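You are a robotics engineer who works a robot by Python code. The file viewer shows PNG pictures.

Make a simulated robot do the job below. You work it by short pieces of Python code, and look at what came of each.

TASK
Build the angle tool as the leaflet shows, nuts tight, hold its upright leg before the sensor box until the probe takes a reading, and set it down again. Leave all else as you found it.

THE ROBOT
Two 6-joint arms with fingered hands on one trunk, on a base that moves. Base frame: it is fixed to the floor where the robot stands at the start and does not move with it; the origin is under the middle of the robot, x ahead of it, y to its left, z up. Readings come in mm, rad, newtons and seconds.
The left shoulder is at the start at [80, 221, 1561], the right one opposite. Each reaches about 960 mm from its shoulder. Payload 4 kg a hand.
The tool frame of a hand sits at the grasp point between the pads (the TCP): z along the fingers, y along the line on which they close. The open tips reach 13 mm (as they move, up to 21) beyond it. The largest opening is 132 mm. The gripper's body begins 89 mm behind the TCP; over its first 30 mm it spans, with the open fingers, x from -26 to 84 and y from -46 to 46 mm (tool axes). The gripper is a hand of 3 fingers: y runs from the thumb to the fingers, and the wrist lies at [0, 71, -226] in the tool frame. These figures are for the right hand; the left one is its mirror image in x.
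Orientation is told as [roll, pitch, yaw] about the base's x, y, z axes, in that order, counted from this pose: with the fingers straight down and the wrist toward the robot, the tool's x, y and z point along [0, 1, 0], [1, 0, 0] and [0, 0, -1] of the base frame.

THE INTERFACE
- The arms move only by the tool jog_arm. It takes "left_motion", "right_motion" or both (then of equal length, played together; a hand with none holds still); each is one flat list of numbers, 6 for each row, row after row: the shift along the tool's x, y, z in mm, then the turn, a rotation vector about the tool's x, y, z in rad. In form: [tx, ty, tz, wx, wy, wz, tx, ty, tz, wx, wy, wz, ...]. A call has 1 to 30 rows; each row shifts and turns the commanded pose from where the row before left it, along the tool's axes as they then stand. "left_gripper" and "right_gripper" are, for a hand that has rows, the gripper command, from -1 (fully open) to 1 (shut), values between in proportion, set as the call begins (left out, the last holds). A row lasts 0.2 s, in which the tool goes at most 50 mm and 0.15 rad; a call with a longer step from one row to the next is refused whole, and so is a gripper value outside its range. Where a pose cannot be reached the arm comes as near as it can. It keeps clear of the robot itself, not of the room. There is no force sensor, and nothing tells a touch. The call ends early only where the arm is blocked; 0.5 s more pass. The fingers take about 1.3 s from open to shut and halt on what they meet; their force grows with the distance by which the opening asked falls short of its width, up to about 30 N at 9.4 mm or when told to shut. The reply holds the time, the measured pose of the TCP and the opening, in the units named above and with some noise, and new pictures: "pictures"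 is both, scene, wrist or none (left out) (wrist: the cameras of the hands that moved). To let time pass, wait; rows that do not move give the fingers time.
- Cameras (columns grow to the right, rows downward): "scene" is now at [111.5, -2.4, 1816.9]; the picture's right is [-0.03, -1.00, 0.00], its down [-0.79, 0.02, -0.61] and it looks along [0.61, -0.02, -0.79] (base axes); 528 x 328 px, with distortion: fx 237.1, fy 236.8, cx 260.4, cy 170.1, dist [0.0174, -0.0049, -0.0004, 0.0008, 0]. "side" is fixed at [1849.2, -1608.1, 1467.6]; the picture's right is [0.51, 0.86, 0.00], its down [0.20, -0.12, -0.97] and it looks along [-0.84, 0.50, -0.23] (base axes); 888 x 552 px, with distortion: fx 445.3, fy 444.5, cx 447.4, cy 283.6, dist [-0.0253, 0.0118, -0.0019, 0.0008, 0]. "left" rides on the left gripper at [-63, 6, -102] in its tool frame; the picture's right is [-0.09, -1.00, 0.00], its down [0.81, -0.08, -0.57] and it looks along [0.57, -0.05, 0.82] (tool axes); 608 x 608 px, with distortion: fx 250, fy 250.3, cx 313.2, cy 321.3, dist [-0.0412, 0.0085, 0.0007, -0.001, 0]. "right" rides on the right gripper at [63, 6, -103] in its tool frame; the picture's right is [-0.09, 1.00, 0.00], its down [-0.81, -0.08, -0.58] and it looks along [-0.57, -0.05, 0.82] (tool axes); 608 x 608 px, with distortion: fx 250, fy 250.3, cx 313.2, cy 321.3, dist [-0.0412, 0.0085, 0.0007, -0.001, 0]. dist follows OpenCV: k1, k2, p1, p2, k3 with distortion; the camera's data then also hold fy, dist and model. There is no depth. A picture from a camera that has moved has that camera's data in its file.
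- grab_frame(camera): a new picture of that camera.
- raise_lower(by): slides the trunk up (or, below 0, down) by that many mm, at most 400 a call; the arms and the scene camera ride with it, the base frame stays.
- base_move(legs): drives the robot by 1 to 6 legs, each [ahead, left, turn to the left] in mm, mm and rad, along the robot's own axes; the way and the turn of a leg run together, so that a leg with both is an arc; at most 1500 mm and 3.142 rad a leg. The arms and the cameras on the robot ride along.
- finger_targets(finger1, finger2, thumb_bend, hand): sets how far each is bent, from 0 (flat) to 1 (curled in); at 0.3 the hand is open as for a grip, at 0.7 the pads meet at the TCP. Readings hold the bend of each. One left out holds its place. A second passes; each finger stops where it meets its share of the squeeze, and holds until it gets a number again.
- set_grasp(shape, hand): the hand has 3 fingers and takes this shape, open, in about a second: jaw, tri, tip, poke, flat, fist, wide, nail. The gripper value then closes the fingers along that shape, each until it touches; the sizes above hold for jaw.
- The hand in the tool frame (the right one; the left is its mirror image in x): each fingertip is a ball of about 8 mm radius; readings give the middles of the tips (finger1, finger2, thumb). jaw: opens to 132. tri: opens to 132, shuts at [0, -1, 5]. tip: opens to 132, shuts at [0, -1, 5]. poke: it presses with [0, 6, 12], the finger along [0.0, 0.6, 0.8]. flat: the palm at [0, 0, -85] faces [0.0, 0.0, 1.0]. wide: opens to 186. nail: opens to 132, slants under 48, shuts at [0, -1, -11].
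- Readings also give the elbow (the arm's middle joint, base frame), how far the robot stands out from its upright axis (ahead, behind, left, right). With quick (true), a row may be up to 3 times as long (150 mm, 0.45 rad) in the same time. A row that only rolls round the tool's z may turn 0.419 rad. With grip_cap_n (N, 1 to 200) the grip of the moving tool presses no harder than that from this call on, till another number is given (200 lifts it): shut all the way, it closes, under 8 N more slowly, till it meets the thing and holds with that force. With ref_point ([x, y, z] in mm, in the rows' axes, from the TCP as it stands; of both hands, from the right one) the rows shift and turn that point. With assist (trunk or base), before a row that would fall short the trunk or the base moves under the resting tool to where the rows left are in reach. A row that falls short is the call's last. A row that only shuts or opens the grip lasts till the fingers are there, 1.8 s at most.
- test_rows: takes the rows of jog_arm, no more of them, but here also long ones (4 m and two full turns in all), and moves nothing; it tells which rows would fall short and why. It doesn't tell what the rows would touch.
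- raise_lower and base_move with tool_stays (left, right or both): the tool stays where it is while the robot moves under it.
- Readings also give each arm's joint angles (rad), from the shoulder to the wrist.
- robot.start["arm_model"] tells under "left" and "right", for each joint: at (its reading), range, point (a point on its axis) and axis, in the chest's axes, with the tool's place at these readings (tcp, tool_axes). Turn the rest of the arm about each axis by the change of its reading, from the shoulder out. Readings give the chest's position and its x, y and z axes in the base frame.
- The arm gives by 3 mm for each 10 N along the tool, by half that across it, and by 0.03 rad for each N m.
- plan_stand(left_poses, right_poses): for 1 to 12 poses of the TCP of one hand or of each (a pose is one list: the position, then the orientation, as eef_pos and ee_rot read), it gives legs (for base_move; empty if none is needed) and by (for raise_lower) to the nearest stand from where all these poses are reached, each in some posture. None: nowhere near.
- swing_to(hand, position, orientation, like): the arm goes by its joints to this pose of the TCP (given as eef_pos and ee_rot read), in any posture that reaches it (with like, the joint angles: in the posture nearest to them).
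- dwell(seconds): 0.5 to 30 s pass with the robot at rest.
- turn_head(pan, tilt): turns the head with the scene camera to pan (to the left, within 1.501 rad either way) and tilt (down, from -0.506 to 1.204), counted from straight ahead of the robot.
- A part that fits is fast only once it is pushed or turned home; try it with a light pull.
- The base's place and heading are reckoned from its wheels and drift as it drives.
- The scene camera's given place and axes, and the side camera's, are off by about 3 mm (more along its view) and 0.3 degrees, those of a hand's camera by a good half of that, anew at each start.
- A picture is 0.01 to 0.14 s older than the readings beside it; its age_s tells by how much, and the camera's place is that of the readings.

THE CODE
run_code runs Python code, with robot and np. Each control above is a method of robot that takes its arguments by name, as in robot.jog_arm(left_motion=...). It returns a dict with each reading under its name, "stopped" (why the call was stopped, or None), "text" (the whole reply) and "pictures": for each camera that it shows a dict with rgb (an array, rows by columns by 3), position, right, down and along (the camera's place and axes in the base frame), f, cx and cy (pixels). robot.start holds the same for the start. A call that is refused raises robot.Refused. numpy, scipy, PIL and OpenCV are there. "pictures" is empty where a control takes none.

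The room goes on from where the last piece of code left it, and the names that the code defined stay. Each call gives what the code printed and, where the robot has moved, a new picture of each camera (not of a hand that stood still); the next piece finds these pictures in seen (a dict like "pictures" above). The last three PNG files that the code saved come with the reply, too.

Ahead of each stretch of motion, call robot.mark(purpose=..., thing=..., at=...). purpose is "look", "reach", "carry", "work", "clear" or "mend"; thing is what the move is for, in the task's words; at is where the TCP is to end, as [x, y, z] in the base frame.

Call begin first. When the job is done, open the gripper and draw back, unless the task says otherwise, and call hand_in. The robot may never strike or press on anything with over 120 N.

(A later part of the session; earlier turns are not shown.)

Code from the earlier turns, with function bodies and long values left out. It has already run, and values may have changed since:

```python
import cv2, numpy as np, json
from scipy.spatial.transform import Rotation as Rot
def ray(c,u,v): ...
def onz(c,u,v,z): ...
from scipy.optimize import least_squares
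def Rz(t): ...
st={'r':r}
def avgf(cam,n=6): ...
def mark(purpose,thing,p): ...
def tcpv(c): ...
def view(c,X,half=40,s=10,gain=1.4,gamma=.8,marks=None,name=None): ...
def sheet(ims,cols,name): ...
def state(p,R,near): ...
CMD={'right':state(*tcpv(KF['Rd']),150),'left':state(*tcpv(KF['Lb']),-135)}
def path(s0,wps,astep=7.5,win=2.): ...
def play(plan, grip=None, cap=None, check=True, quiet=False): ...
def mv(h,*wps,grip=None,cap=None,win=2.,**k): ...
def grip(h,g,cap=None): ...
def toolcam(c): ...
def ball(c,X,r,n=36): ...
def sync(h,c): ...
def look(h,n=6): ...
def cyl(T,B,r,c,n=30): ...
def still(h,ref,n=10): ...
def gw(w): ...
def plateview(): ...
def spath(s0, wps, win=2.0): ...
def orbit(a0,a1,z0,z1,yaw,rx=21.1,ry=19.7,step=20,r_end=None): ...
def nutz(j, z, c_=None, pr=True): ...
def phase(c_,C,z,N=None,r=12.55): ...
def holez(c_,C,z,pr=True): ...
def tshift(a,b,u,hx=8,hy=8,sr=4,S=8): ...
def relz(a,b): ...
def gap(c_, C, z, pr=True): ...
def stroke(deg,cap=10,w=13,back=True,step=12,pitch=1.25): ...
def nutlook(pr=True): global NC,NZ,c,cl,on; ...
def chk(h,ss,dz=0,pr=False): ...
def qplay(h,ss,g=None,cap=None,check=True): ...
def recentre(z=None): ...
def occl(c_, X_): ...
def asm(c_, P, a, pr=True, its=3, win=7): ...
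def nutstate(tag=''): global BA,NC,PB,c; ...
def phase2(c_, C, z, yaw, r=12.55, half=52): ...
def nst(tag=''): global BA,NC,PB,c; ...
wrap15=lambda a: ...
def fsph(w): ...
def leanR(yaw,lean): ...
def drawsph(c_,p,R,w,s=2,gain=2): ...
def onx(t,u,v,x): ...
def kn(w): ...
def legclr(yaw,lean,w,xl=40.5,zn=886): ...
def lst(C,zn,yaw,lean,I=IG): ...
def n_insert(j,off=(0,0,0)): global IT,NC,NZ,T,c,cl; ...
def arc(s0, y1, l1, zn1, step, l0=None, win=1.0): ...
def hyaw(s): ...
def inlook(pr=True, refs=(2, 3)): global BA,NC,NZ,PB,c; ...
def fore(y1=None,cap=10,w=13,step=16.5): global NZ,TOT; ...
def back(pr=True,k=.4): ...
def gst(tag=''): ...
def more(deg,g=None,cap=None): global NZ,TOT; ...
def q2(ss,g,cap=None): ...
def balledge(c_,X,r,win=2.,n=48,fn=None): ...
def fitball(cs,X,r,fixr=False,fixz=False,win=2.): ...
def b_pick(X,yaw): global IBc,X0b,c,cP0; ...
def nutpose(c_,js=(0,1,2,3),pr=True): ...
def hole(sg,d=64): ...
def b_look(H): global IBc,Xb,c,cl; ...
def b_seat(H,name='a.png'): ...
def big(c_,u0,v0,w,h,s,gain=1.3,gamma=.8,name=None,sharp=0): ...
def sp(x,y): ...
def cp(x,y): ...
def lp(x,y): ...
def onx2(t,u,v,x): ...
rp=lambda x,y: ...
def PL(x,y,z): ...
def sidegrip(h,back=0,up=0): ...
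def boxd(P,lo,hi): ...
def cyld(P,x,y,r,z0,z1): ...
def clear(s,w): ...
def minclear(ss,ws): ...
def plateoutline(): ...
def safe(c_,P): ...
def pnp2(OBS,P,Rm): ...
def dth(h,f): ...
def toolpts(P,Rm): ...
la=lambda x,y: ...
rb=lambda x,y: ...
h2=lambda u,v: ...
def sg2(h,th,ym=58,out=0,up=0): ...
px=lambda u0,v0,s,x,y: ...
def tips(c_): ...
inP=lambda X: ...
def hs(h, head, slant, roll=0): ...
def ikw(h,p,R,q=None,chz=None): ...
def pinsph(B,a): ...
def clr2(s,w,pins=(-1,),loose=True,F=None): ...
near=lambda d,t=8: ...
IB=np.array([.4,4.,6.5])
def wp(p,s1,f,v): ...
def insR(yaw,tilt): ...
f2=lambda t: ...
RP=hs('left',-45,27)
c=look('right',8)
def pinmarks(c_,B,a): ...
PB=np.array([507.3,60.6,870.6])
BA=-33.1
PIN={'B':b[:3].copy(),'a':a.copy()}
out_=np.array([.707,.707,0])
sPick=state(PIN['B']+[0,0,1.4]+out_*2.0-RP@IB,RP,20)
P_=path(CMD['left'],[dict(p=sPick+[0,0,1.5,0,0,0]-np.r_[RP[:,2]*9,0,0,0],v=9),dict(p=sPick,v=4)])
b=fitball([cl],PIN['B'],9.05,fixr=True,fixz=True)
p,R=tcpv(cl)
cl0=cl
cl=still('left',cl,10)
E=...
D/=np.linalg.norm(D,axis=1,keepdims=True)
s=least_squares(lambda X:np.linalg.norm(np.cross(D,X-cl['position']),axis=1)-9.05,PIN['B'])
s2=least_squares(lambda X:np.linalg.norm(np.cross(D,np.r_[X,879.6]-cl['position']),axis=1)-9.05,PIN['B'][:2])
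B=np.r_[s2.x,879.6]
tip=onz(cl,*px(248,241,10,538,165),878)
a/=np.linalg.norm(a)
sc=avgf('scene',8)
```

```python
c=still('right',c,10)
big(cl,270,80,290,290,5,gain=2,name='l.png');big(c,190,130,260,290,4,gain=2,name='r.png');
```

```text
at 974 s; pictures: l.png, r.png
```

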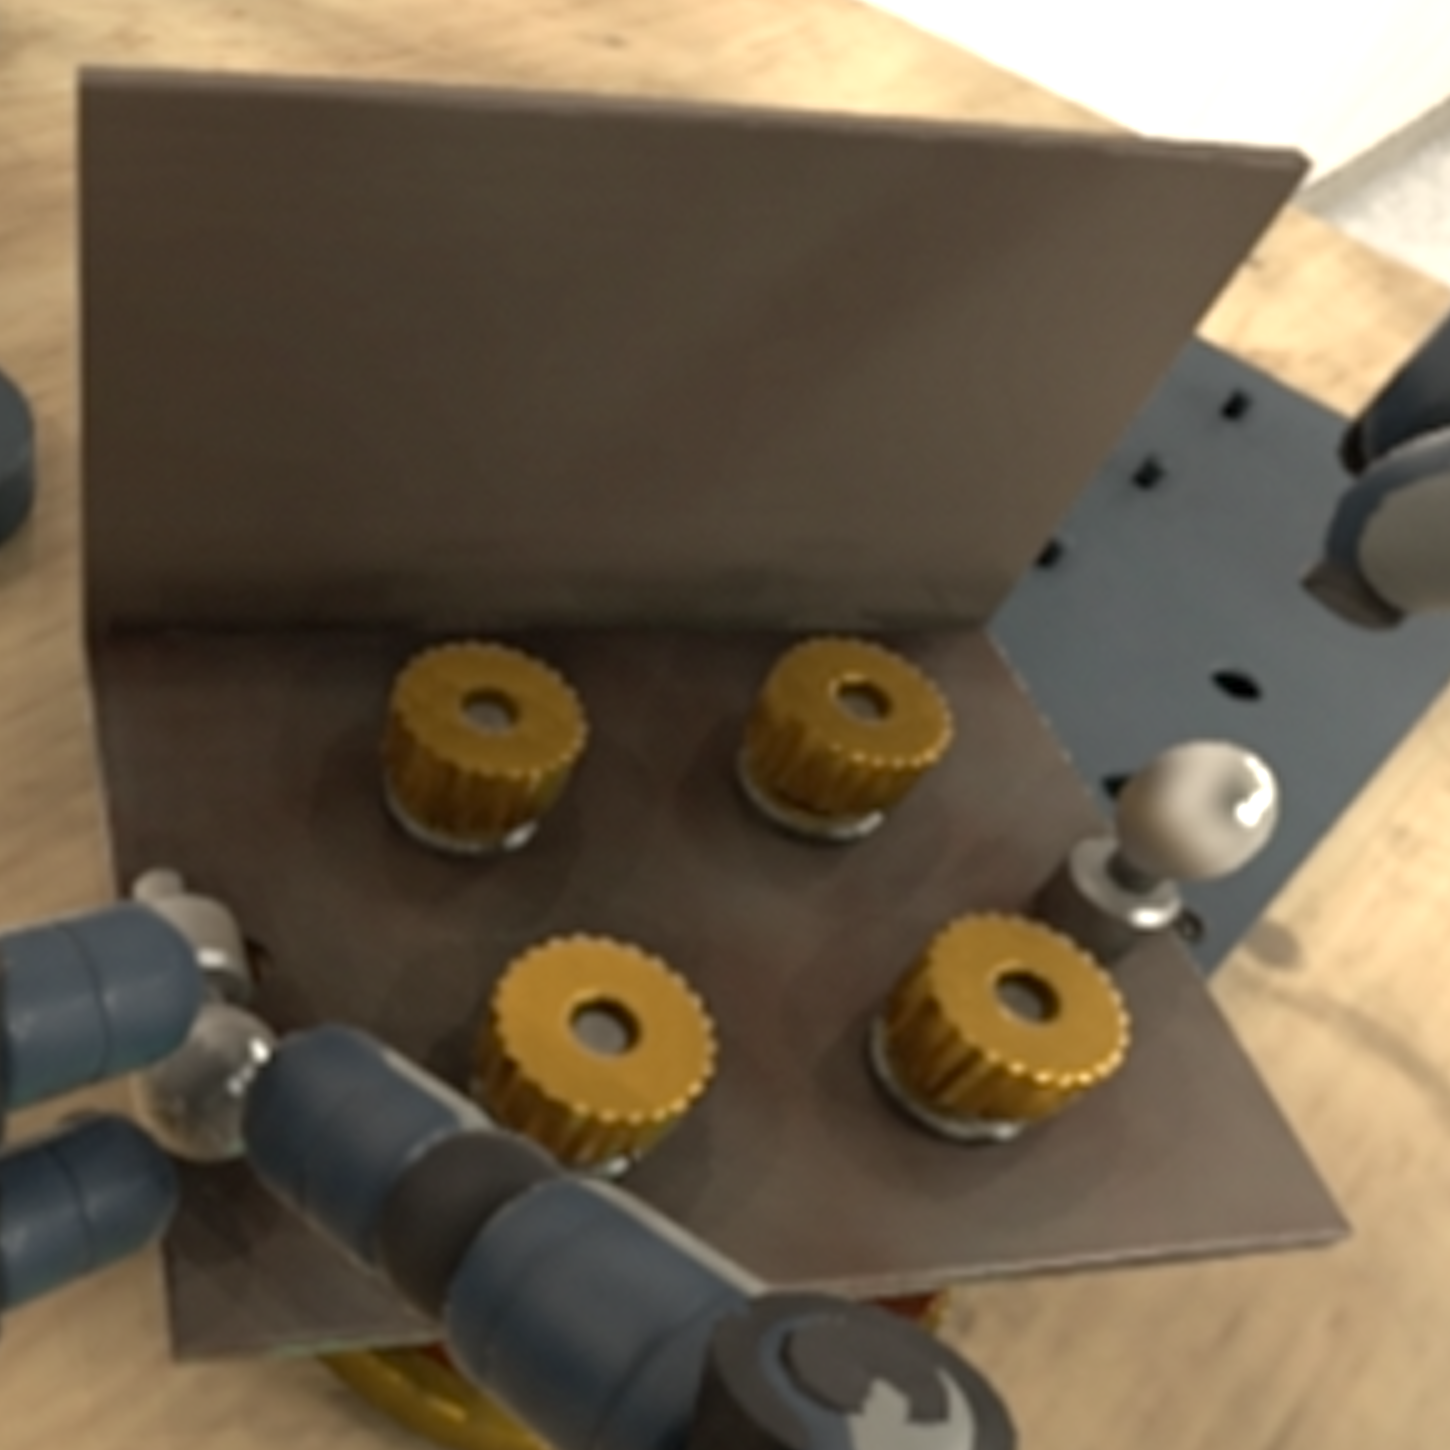

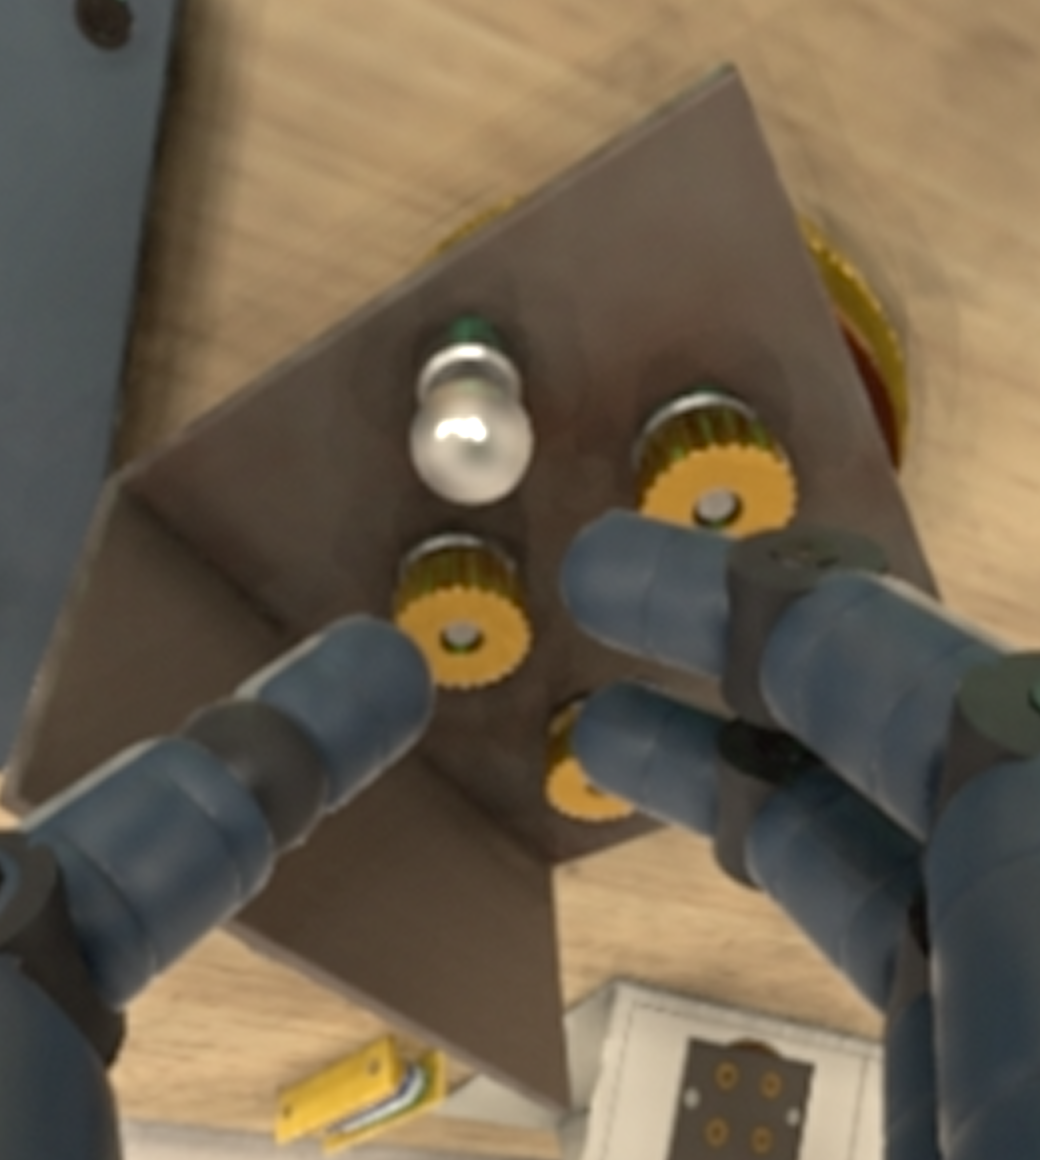

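```python
L=lambda x,y:px(270,80,5,x,y);Rr=lambda x,y:px(190,130,4,x,y)
OBS=[(cl,(-53.6,79.6,0),L(172,1360)),(cl,(-53.6,-79.6,0),L(1350,1232)),(cl,(71.2,79.6,69.6),L(80,66)),(cl,(66.5,-79.6,69.6),L(1312,164)),
(cl,(-26,28,18.9),L(604,1028)),(cl,(26,28,18.9),L(490,709)),(cl,(26,-28,18.9),L(862,701)),(cl,(-26,-28,18.9),L(1028,998)),
(c,(-53.6,-79.6,0),Rr(738,72)),(c,(71.2,79.6,69.6),Rr(570,1120)),(c,(26,-28,18.9),Rr(461,636)),(c,(-26,-28,18.9),Rr(717,509))]
TP,TR=pnp2(OBS,PB.copy(),Rz(np.radians(BA)))
PB=np.r_[TP[:2],870.6];BA=np.degrees(Rot.from_matrix(TR).as_euler('ZYX'))[0]
PIN={'B':B.copy(),'a':a.copy()};print(inP(B),inP(B+a*18.5),inP(B+a*32))
def camsph(h):
    sg=1 if h=='right' else -1
    return np.array([[sg*x,y,z,r] for x,y,z,r in [(66,-4,-103,16),(66,16,-103,16),(72,6,-122,16),(45,6,-115,8),(60,6,-145,8),(0,-20,-112,27),(0,20,-112,27),(0,10,-135,36),(0,71,-226,52),(0,40,-185,42)]])
def hand(h,w): return np.vstack([kn(w),camsph(h)])
IT=np.array([0,1.8,6.0]) # pin axis point under the thumb
for sl,ro in((70,10),(72,14),(75,12),(80,12)):
    R=hs('left',np.degrees(np.arctan2(a[1],a[0]))+3,sl,0);R=Rot.from_rotvec(-a*np.radians(ro)).as_matrix()@R
    G_=B+a*6.5+[0,0,0];s=state(G_-R@IT,R,60);at=R.T@a
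    print(sl,ro,s,f2(ikw('left',s[:3],R)),f2(ikw('left',s[:3]-R[:,2]*25,R)),near(clr2(s,27,F=hand('left',27)),6),near(clr2(s,17,F=hand('left',17)),6))
    for t in([-12,17.5,6.6],[12,18,6.6],[0,-15.5,5.5]): print('     ',inP(s[:3]+R@t))
    for hd in(-100,-120,-135):
        z0=np.array([np.cos(np.radians(hd)),np.sin(np.radians(hd)),0]);u=np.array([0,0,1.])-at*at[2];u/=np.linalg.norm(u)
        Ri=np.c_[[0,0,-1],z0,np.cross([0,0,-1],z0)]@np.c_[at,u,np.cross(at,u)].T;si=state(PL(0,64,893.6+3-6.5)-Ri@IT,Ri,150)
        print('   ins',hd,f2(ikw('left',si[:3],Ri,q=[0,.1,0,1.4,.8,-1.3,2.4])),near(clr2(si,17,loose=False,F=hand('left',17)),20))
```

```text
plate [507.77  54.79 870.73] ypr [-34.24  -0.3    0.15] res [ 0.5 -0.2  0.3  0.2 -2.2 -0.6 -0.3 -0.  -0.6 -0.2  0.2 -0.3  0.9  0.1 -0.5  0.5 -0.9 -0.7 -2.3 -1.2  0.6  0.3  1.1 -0. ]
[-23.42  72.08 879.6 ] [ -4.98  73.33 878.66] [  8.47  74.24 877.97]
70 10 [532.43 124.47 885.15  62.89 -17.66 -12.9 ] [ 0.1  -0.04  0.    1.54  0.9  -1.72  0.95] 0 [ 0.12 -0.06  0.    1.63  0.91 -1.78  0.99] 0 {'plate': 2.7, 'nut': -1.5, 'loose': 4.8} {'plate': -1.4, 'nut': 1.1, 'loose': 0.1}
      [ -7.59  89.93 879.92]
      [-29.92  86.13 871.98]
      [-14.91  55.69 882.73]
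   ins -100 [ 0.3   0.1   0.    1.07  1.35 -1.19  2.61] 0 {'plate': 0.4, 'nut': 11.3, 'spacer': 18.8}
   ins -120 [ 0.24  0.37  0.    0.69  1.27 -1.42  2.43] 0 {'plate': 0.4, 'nut': 13.8}
   ins -135 [ 0.18  0.73  0.    0.03  1.18 -1.47  2.1 ] 16 {'plate': 0.4, 'leg': 9.3, 'nut': 12.1}
72 14 [532.82 124.74 885.27  63.92 -20.03  -9.26] [ 0.12  0.01  0.    1.48  0.94 -1.77  0.98] 0 [ 0.14 -0.01  0.    1.57  0.95 -1.83  1.02] 0 {'plate': 2.9, 'nut': 0.3, 'loose': 4.8} {'plate': -1.9, 'nut': 3.2, 'loose': 0.1}
      [ -7.53  89.89 878.36]
      [-30.1   85.61 871.37]
      [-14.86  55.98 883.91]
   ins -100 [ 0.3   0.12  0.    1.03  1.38 -1.21  2.6 ] 0 {'plate': 0.2, 'nut': 11.6, 'spacer': 18.5}
   ins -120 [ 0.25  0.41  0.    0.6   1.29 -1.43  2.4 ] 0 {'plate': 0.2, 'nut': 14.2}
   ins -135 [ 0.18  0.46  0.    0.6   1.18 -1.57  2.38] 18 {'plate': 0.2, 'leg': 9.6, 'nut': 12.0}
75 12 [532.99 124.45 885.33  63.69 -17.03  -7.5 ] [ 0.09  0.02  0.    1.48  0.9  -1.78  1.02] 0 [ 0.11  0.    0.    1.57  0.91 -1.84  1.07] 0 {'plate': 3.3, 'nut': -0.2, 'loose': 4.7} {'plate': -1.4, 'nut': 2.8, 'loose': -0.0}
      [ -7.35  89.78 878.35]
      [-30.31  86.   872.44]
      [-14.85  55.83 883.33]
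   ins -100 [ 0.31  0.15  0.    0.95  1.43 -1.24  2.56] 0 {'plate': 0.0, 'nut': 12.1, 'spacer': 18.0}
   ins -120 [ 0.25  0.5   0.    0.39  1.33 -1.43  2.31] 0 {'plate': 0.0, 'nut': 14.8}
   ins -135 [ 0.19  0.45  0.    0.6   1.2  -1.59  2.4 ] 26 {'plate': 0.0, 'leg': 10.0, 'nut': 11.9}
80 12 [533.46 124.24 885.44  63.9  -14.82  -3.01] [ 0.06  0.07  0.    1.44  0.87 -1.82  1.09] 0 [ 0.08  0.05  0.    1.53  0.88 -1.88  1.14] 0 {'plate': 3.4, 'nut': 0.3, 'loose': 4.6} {'plate': -1.0, 'nut': 3.3, 'loose': -0.2}
      [ -7.16  89.59 877.33]
      [-30.6   86.17 873.44]
      [-14.81  55.84 883.34]
   ins -100 [ 0.33  0.21  0.    0.8   1.51 -1.28  2.5 ] 0 {'plate': -0.2, 'nut': 11.7, 'spacer': 17.3, 'bench': 12.5}
   ins -120 [ 0.26  0.66  0.    0.03  1.38 -1.45  2.16] 18 {'plate': -0.2, 'nut': 15.8, 'bench': 12.5}
   ins -135 [ 0.2   0.44  0.    0.6   1.23 -1.63  2.44] 40 {'plate': -0.2, 'leg': 10.4, 'nut': 11.8, 'bench': 12.5}
at 974 s; pictures: none, as the robot has not moved
```

```python
t=toolcam(cl)
def ontx(u,x):
    o,d=ray(t,*u);return (o+d*(x-o[0])/d[0]).round(1)
print('thumb back',[ontx(L(*u),0)[1:] for u in((335,1025),(420,1075),(480,1135),(560,1170),(660,1225),(760,1285))])
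print(st['r']['left_fingertips']);print(fsph(4.4)[34:44].round(1))
res=[]
ha=np.degrees(np.arctan2(a[1],a[0]))
for sl in(72,76,80):
  for ro in(0,4,8,12):
    for dy in(0,5,10):
      for s_ in(6.5,8.5):
        R=Rot.from_rotvec(-a*np.radians(ro)).as_matrix()@hs('left',ha+dy,sl,0);s=state(B+a*s_+[0,0,.6]-R@IT,R,60)
        o1,o2=clr2(s,23,F=hand('left',23)),clr2(s,17,F=hand('left',17));res.append((min(o1['nut'],o2['plate']),sl,ro,dy,s_,o1['nut'],o1['loose'],o2['plate']))
for r_ in sorted(res)[::-1][:14]: print(r_)
```

```text
thumb back [array([-12.2,  27.2]), array([-20.7,  17. ]), array([-25.4,   5.5]), array([-32.4,   0.1]), array([-40.2,  -8. ]), array([-46.9, -16.1])]
[[-12.4, 9.7, 4.3], [12.6, 11.1, 6.5], [-0.9, -11.3, 3.8]]
[[ -0.3  -9.7   6.7   9. ]
 [ -0.3 -13.3   1.7   9.3]
 [ -0.3 -17.   -3.3   9.7]
 [ -0.3 -20.6  -8.3  10. ]
 [ -0.3 -24.2 -13.3  10.3]
 [ -0.3 -27.9 -18.3  10.7]
 [ -0.3 -31.5 -23.3  11. ]
 [ -0.3 -35.1 -28.3  11.3]
 [ -0.3 -38.7 -33.3  11.7]
 [ -0.3 -42.4 -38.3  12. ]]
(0.6, 80, 8, 0, 8.5, 0.6, 2.5, 0.7)
(0.2, 76, 8, 0, 8.5, 0.2, 2.5, 0.3)
(0.1, 80, 4, 5, 8.5, 0.1, 1.8, 0.4)
(-0.1, 80, 12, 0, 8.5, 1.9, 2.4, -0.1)
(-0.2, 80, 12, 0, 6.5, 1.0, 2.8, -0.2)
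(-0.2, 80, 8, 5, 8.5, 2.0, 1.7, -0.2)
(-0.3, 80, 8, 5, 6.5, 0.8, 2.3, -0.3)
(-0.3, 80, 4, 10, 8.5, 1.8, 1.1, -0.3)
(-0.3, 80, 4, 10, 6.5, 0.6, 1.8, -0.3)
(-0.3, 72, 8, 0, 8.5, -0.3, 2.7, -0.0)
(-0.4, 80, 8, 0, 6.5, -0.4, 2.8, 0.6)
(-0.5, 76, 12, 0, 8.5, 1.5, 2.5, -0.5)
(-0.6, 76, 12, 0, 6.5, 0.6, 2.9, -0.6)
(-0.6, 76, 4, 5, 8.5, -0.6, 1.9, 0.2)
at 974 s; pictures: none, as the robot has not moved
```

```python
sync('left',cl)
RP=Rot.from_rotvec(-a*np.radians(10)).as_matrix()@hs('left',ha+2,77,0);lat=np.cross([0,0,1],a);lat/=np.linalg.norm(lat)
sPick=state(B+a*7.5+[0,0,.6]+lat*1.5-RP@IT,RP,60);sPre=sPick-np.r_[RP[:,2]*19,0,0,0]
P_=spath(CMD['left'],[wp((CMD['left'][:3]+sPre[:3])/2+[0,0,7],sPre,.5,8),(sPre,1,8)])
print(len(P_),chk('left',P_),[near(clr2(s,23,F=hand('left',23)),6) for s in P_],near(clr2(sPick,23),6))
mark('mend','ball pin',sPick[:3])
play({'left':P_},{'left':gw(23)})
cl=look('left',8);p,R=tcpv(cl);print(state(p,R,60)-CMD['left'])
b=fitball([cl],B,9.05,fixr=True,fixz=True);print(b,inP(b))
view(cl,B+a*10,half=60,s=10,gain=2,marks=pinmarks(cl,B,a)+[toolpts(PB,Rz(np.radians(BA)))],name='l.png');
```

```text
9 0.01357809506254533 [{}, {}, {}, {}, {}, {}, {}, {}, {}] {'plate': 2.8, 'nut': 2.1, 'loose': 3.2}
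left t 976.5 cmd [532.51 129.78 904.16  62.43 -14.66  -6.55] read-cmd [ 1.46 -0.12  2.24 -0.02  0.13 -0.01] w 22.1 tips [[-12.6, 19.6, 6.0], [12.4, 19.6, 5.9], [-0.1, -19.9, 4.2]]
loc n 407 err [0.04 0.11] sd [0.14 0.07 0.06 0.24 0.55 0.22]
vis left [531.59 129.66 905.9 ] [-12.79   9.71  62.25] d [-2.84 -1.6  -0.36 -0.45 -1.52  0.76]
[-0.91 -0.12  1.74  0.03  0.16 -0.31]
[528.2  127.78 879.6    9.05   0.2 ] [-24.17  71.84 879.6 ]
at 977 s; pictures: scene, left, side, l.png
```

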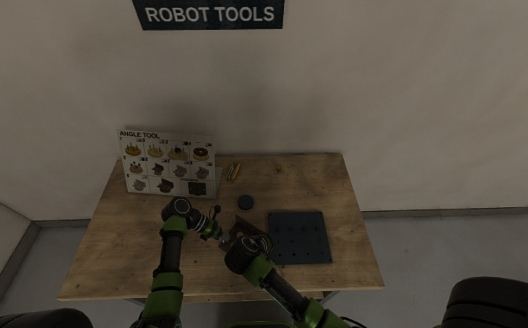

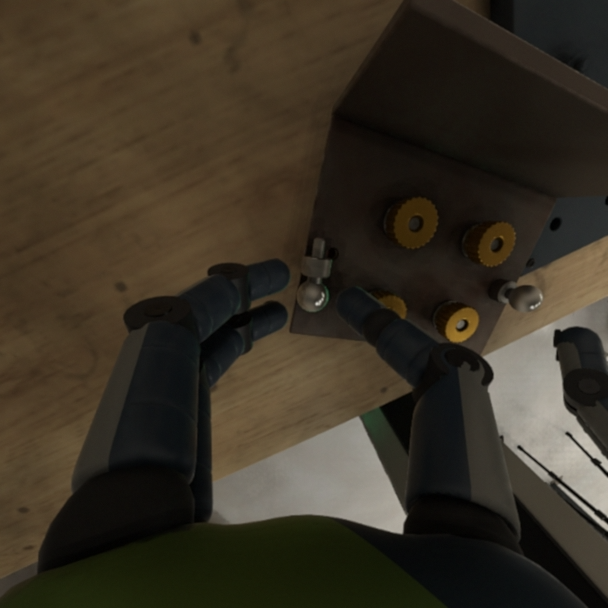

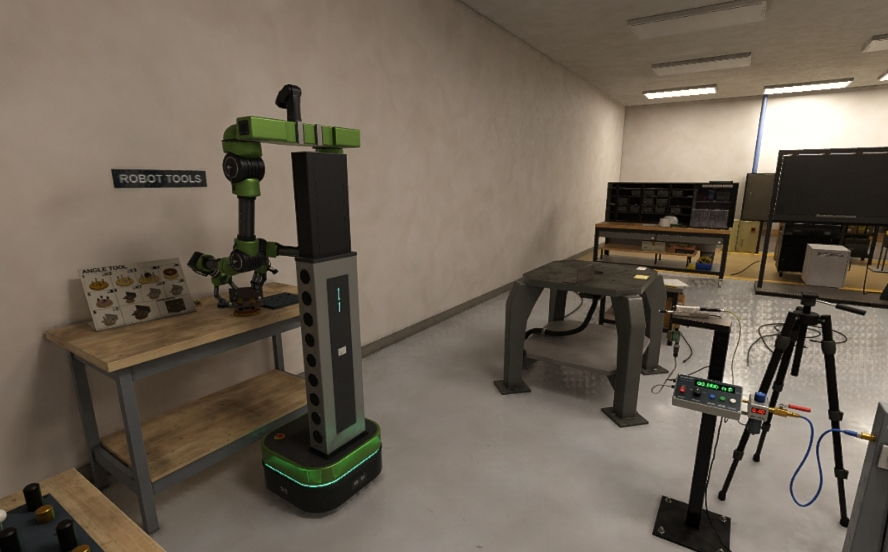

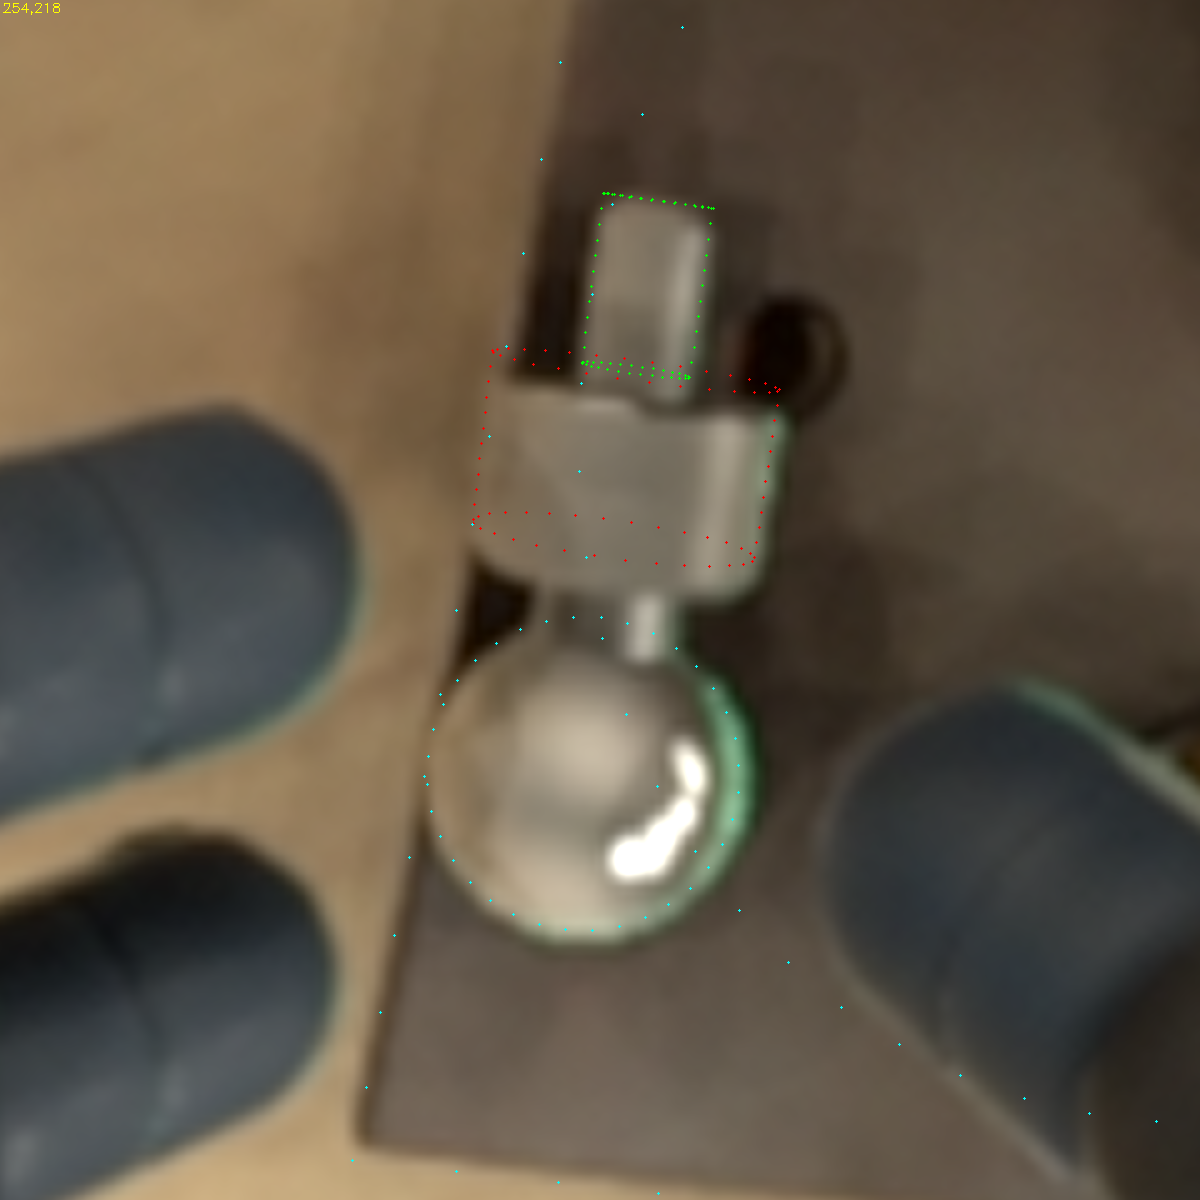

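```python
B=b[:3].copy();PIN['B']=B
HOLE=onz(cl,*px(254,218,10,792,357),870.7);print('hole',HOLE,inP(HOLE))
def pinmarks(c_,B,a): return [ball(c_,B,9.05),(cyl(B+a*12.3,B+a*22.4,8,c_),(255,0,0)),(cyl(B+a*22.4,B+a*32.2,3,c_),(0,255,0))]
sync('left',cl)
sPick=state(B+a*7.3+[0,0,.6]+lat*1.5-RP@IT,RP,60)
mv('left',dict(p=sPick+[0,0,.3,0,0,0],v=6))
cl=look('left',8);p,R=tcpv(cl);print(state(p,R,60)-sPick)
b=fitball([cl],B,9.05,fixr=True,fixz=True);print(b,inP(b),'in hand',R.T@(b[:3]-p));tips(cl)
view(cl,B+a*10,half=70,s=9,gain=2,marks=pinmarks(cl,b[:3],a)+[toolpts(PB,Rz(np.radians(BA)))],name='l.png');
```

```text
hole [543.99 106.04 870.7 ] [  1.11  62.75 870.7 ]
left t 978.2 cmd [533.74 125.33 886.21  62.43 -14.66  -6.55] read-cmd [ 3.45  1.68  0.59  0.15 -0.15  0.25] w 22.1 tips [[-12.6, 19.6, 6.0], [12.4, 19.6, 5.9], [-0.1, -19.9, 4.2]]
loc n 367 err [0.04 0.11] sd [0.14 0.08 0.07 0.32 0.58 0.28]
vis left [534.18 125.62 887.21] [-12.54  10.26  62.24] d [-2.82 -0.46  0.43  1.23 -1.22  1.55]
[ 0.44  0.29  1.3   0.1  -0.21  0.16]
[528.34 127.68 879.6    9.05   0.15] [-24.    71.83 879.6 ] in hand [7.64 0.47 6.14]
left [ 0.44  0.29  1.    0.1  -0.21  0.16] [0.63, 0.63, 0.63]
   [ -6.33  94.57 878.69]
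   [-30.5   90.87 873.45]
   [-14.44  54.36 884.78]
at 978 s; pictures: scene, left, side, l.png
```

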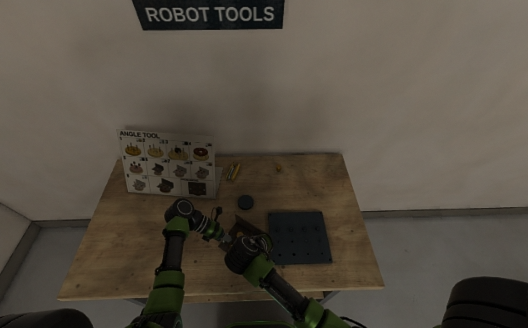

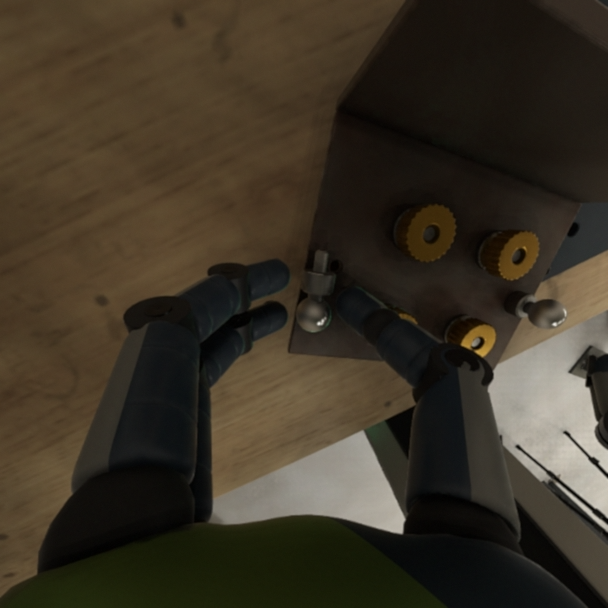

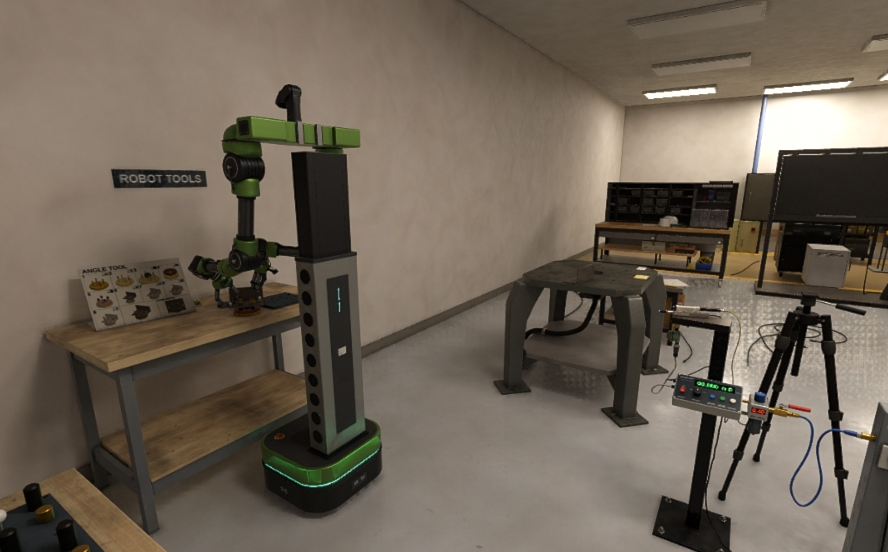

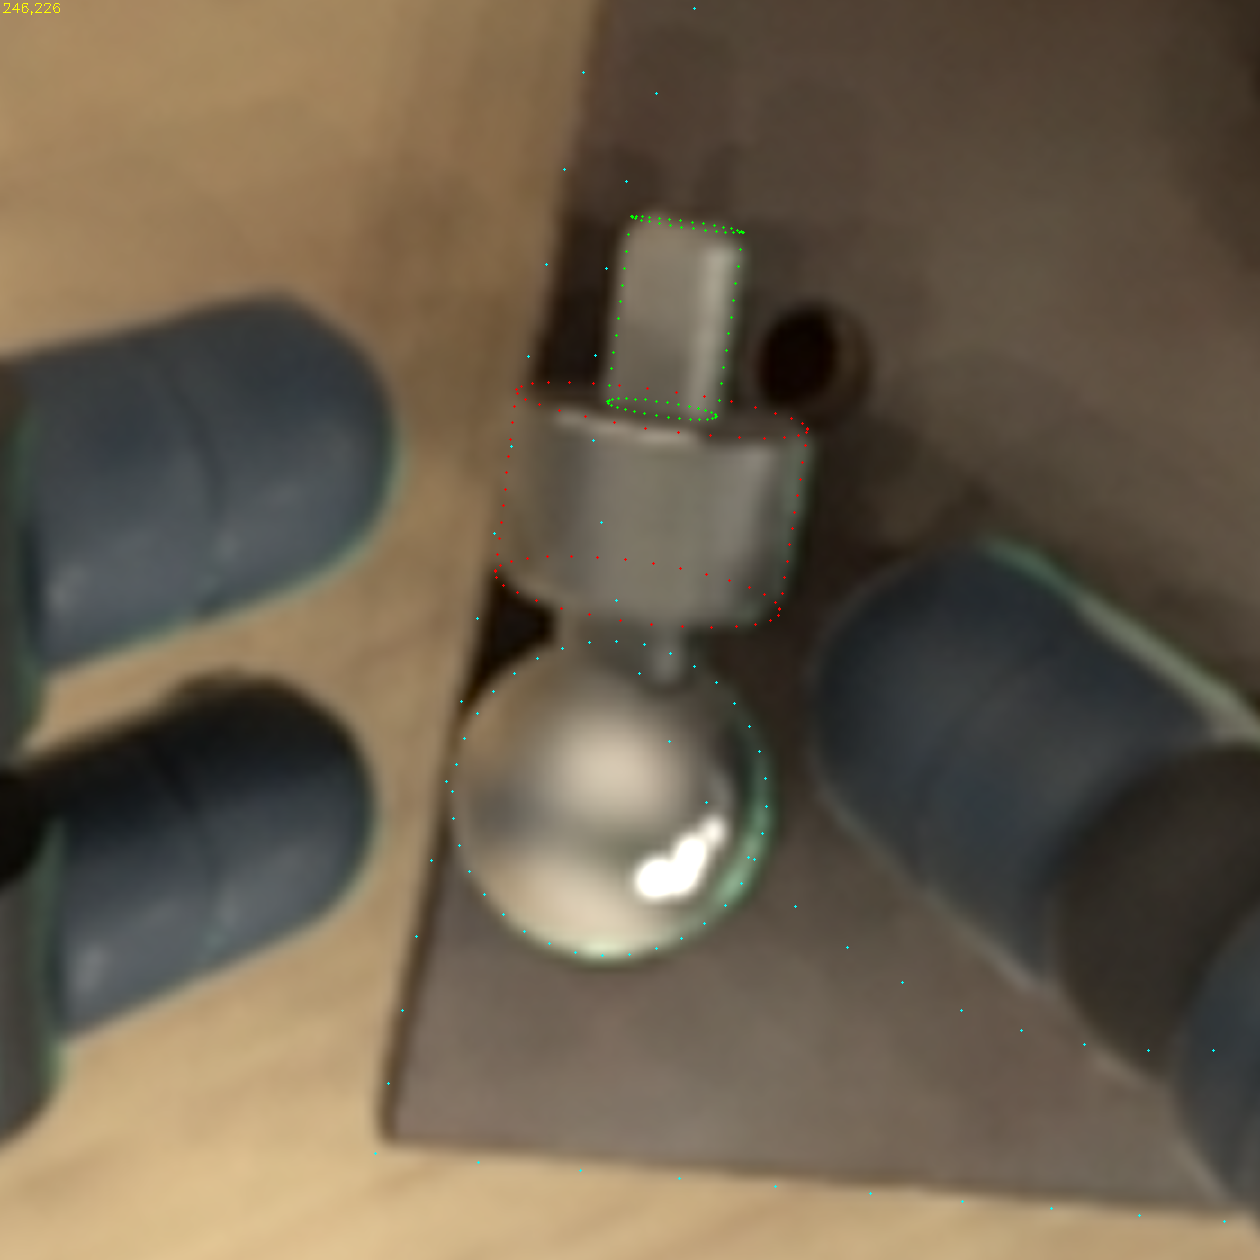

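```python
mv('left',dict(d=[-.3,.1,-1.2],v=3),win=1.)
grip('left',gw(9),5)
cl=look('left',6);p,R=tcpv(cl)
b=fitball([cl],b[:3]+lat*1,9.05,fixr=True,fixz=True);print(b,inP(b),'in hand',R.T@(b[:3]-p));tips(cl)
view(cl,B+a*10,half=70,s=9,gain=2,marks=pinmarks(cl,b[:3],a)+[toolpts(PB,Rz(np.radians(BA)))],name='l.png');
```

```text
left t 979.0 cmd [533.44 125.43 885.01  62.43 -14.66  -6.55] read-cmd [ 4.2   1.56 -0.91  0.15 -0.15  0.25] w 22.1 tips [[-12.6, 19.6, 6.0], [12.4, 19.6, 5.9], [-0.1, -19.9, 4.2]]
left t 980.2 cmd [533.44 125.43 885.01  62.43 -14.66  -6.55] read-cmd [ 3.53  1.58  3.09  0.16 -0.3   0.2 ] w 11.8 tips [[-10.8, 9.7, 4.4], [11.8, 13.3, 5.5], [-0.3, -12.9, 3.2]]
loc n 362 err [0.05 0.1 ] sd [0.14 0.08 0.07 0.3  0.58 0.27]
vis left [534.1  126.08 887.24] [-12.61  10.18  62.21] d [-3.79 -0.66 -0.39  1.32 -1.62  0.32]
[531.05 126.92 879.6    9.05   0.41] [-21.33  72.73 879.6 ] in hand [4.68 0.68 6.78]
left [ 0.66  0.66  2.23  0.06 -0.17  0.08] [0.69, 0.67, 0.66]
   [ -7.66  85.2  881.66]
   [-29.62  85.22 875.11]
   [-15.59  61.72 884.55]
at 981 s; pictures: scene, left, side, l.png
```

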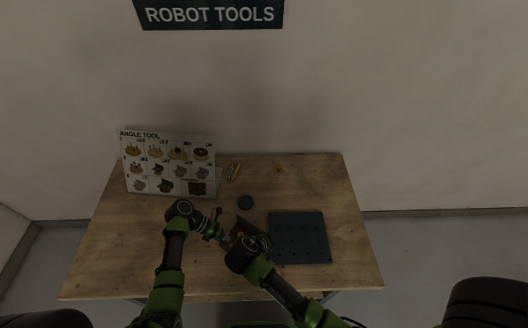

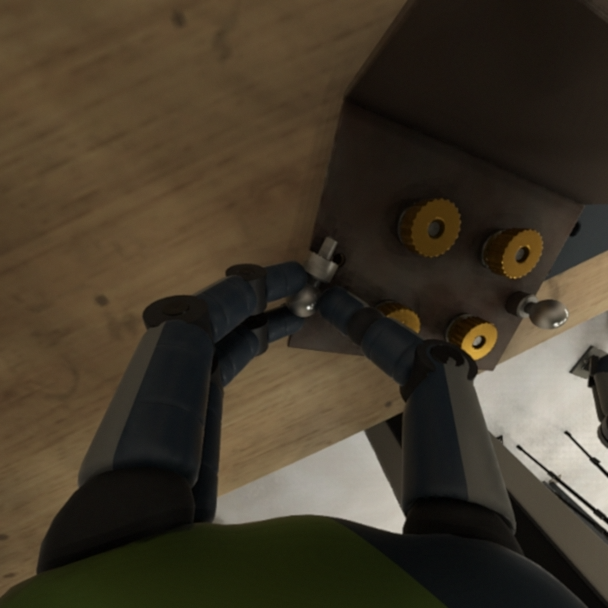

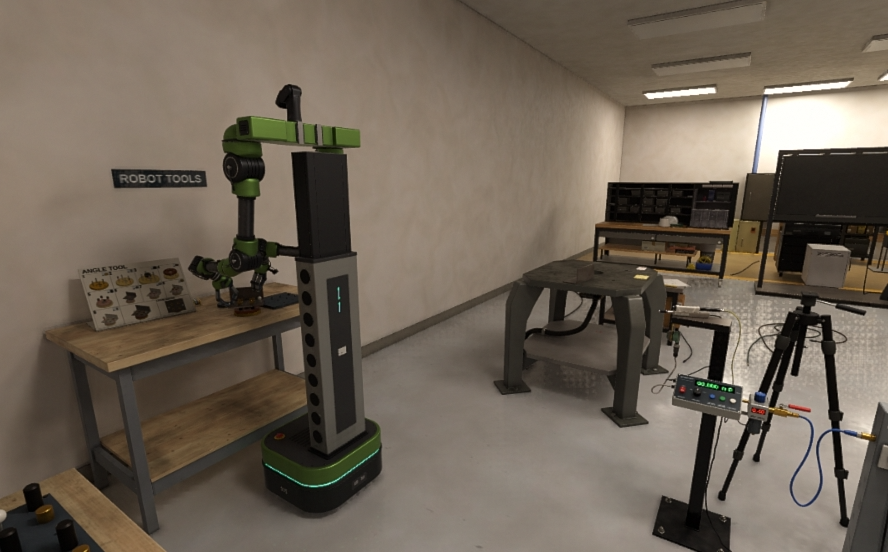

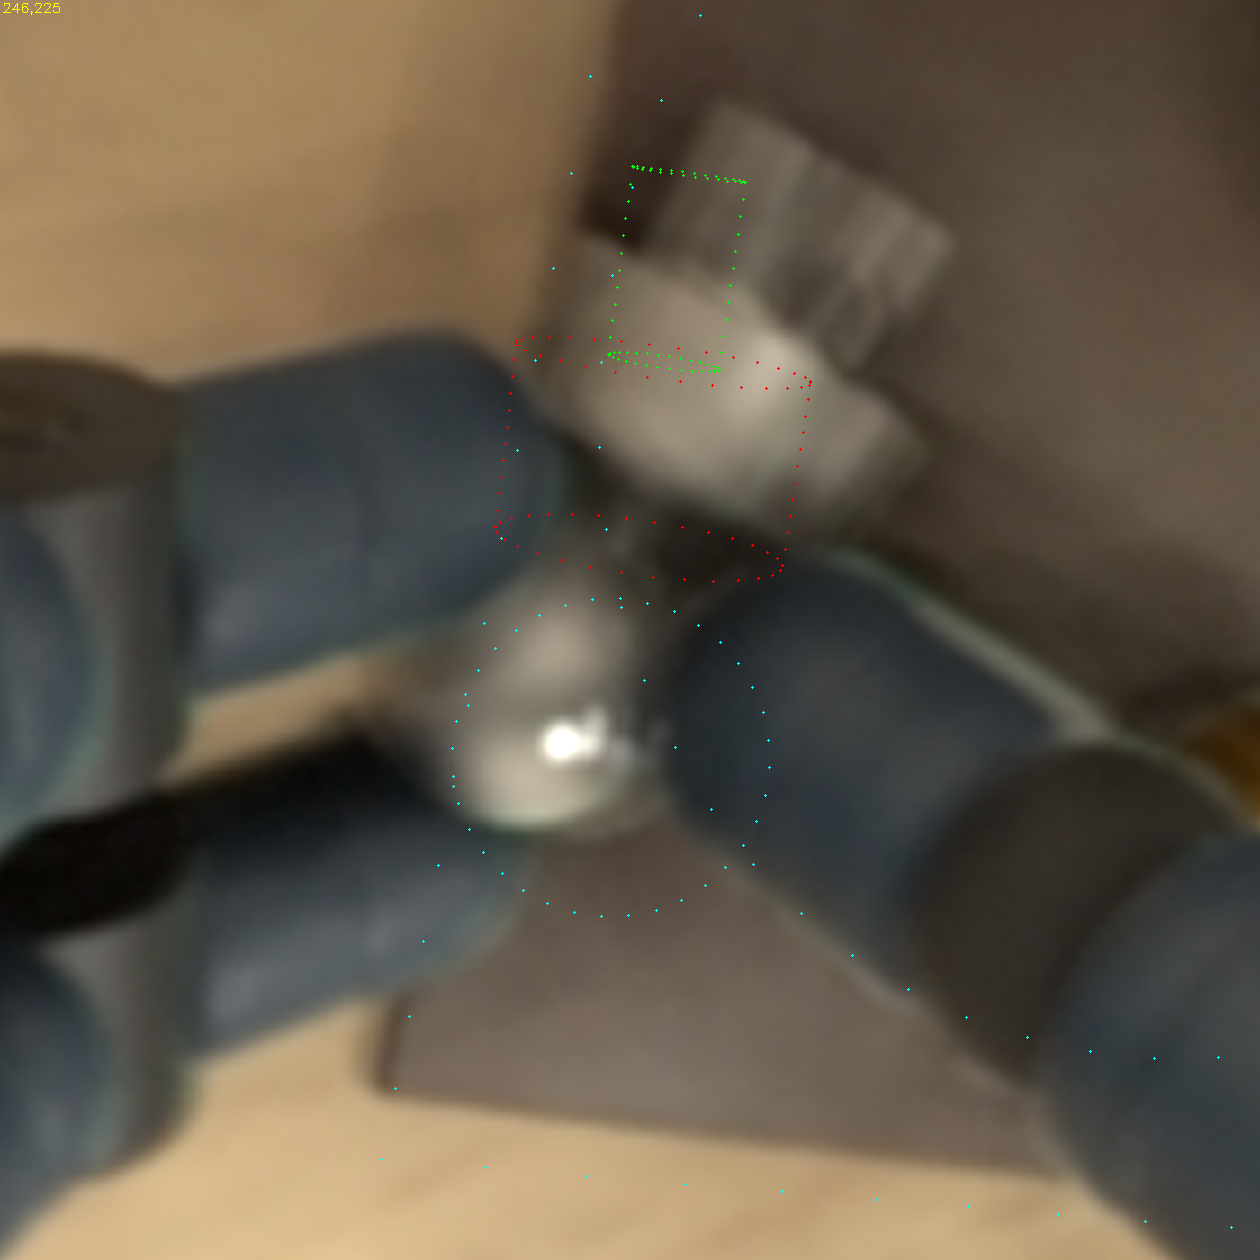

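```python
f0=robot.grab_frame(camera='left')['pictures']['left']
mv('left',dict(d=[0,0,14],v=7))
fs=[robot.grab_frame(camera='left')['pictures']['left'] for i in range(3)]
sheet([big(f,260,215,130,130,6,gain=2) for f in [f0]+fs],2,'l.png')
```

```text
left t 986.0 cmd [533.44 125.43 899.01  62.43 -14.66  -6.55] read-cmd [ 2.96  1.78 -2.11  0.15 -0.15  0.25] w 8.3 tips [[-12.2, 11.7, 5.4], [12.5, 11.4, 6.0], [-0.1, -14.3, 4.2]]
at 986 s; pictures: scene, left, side, l.png
```

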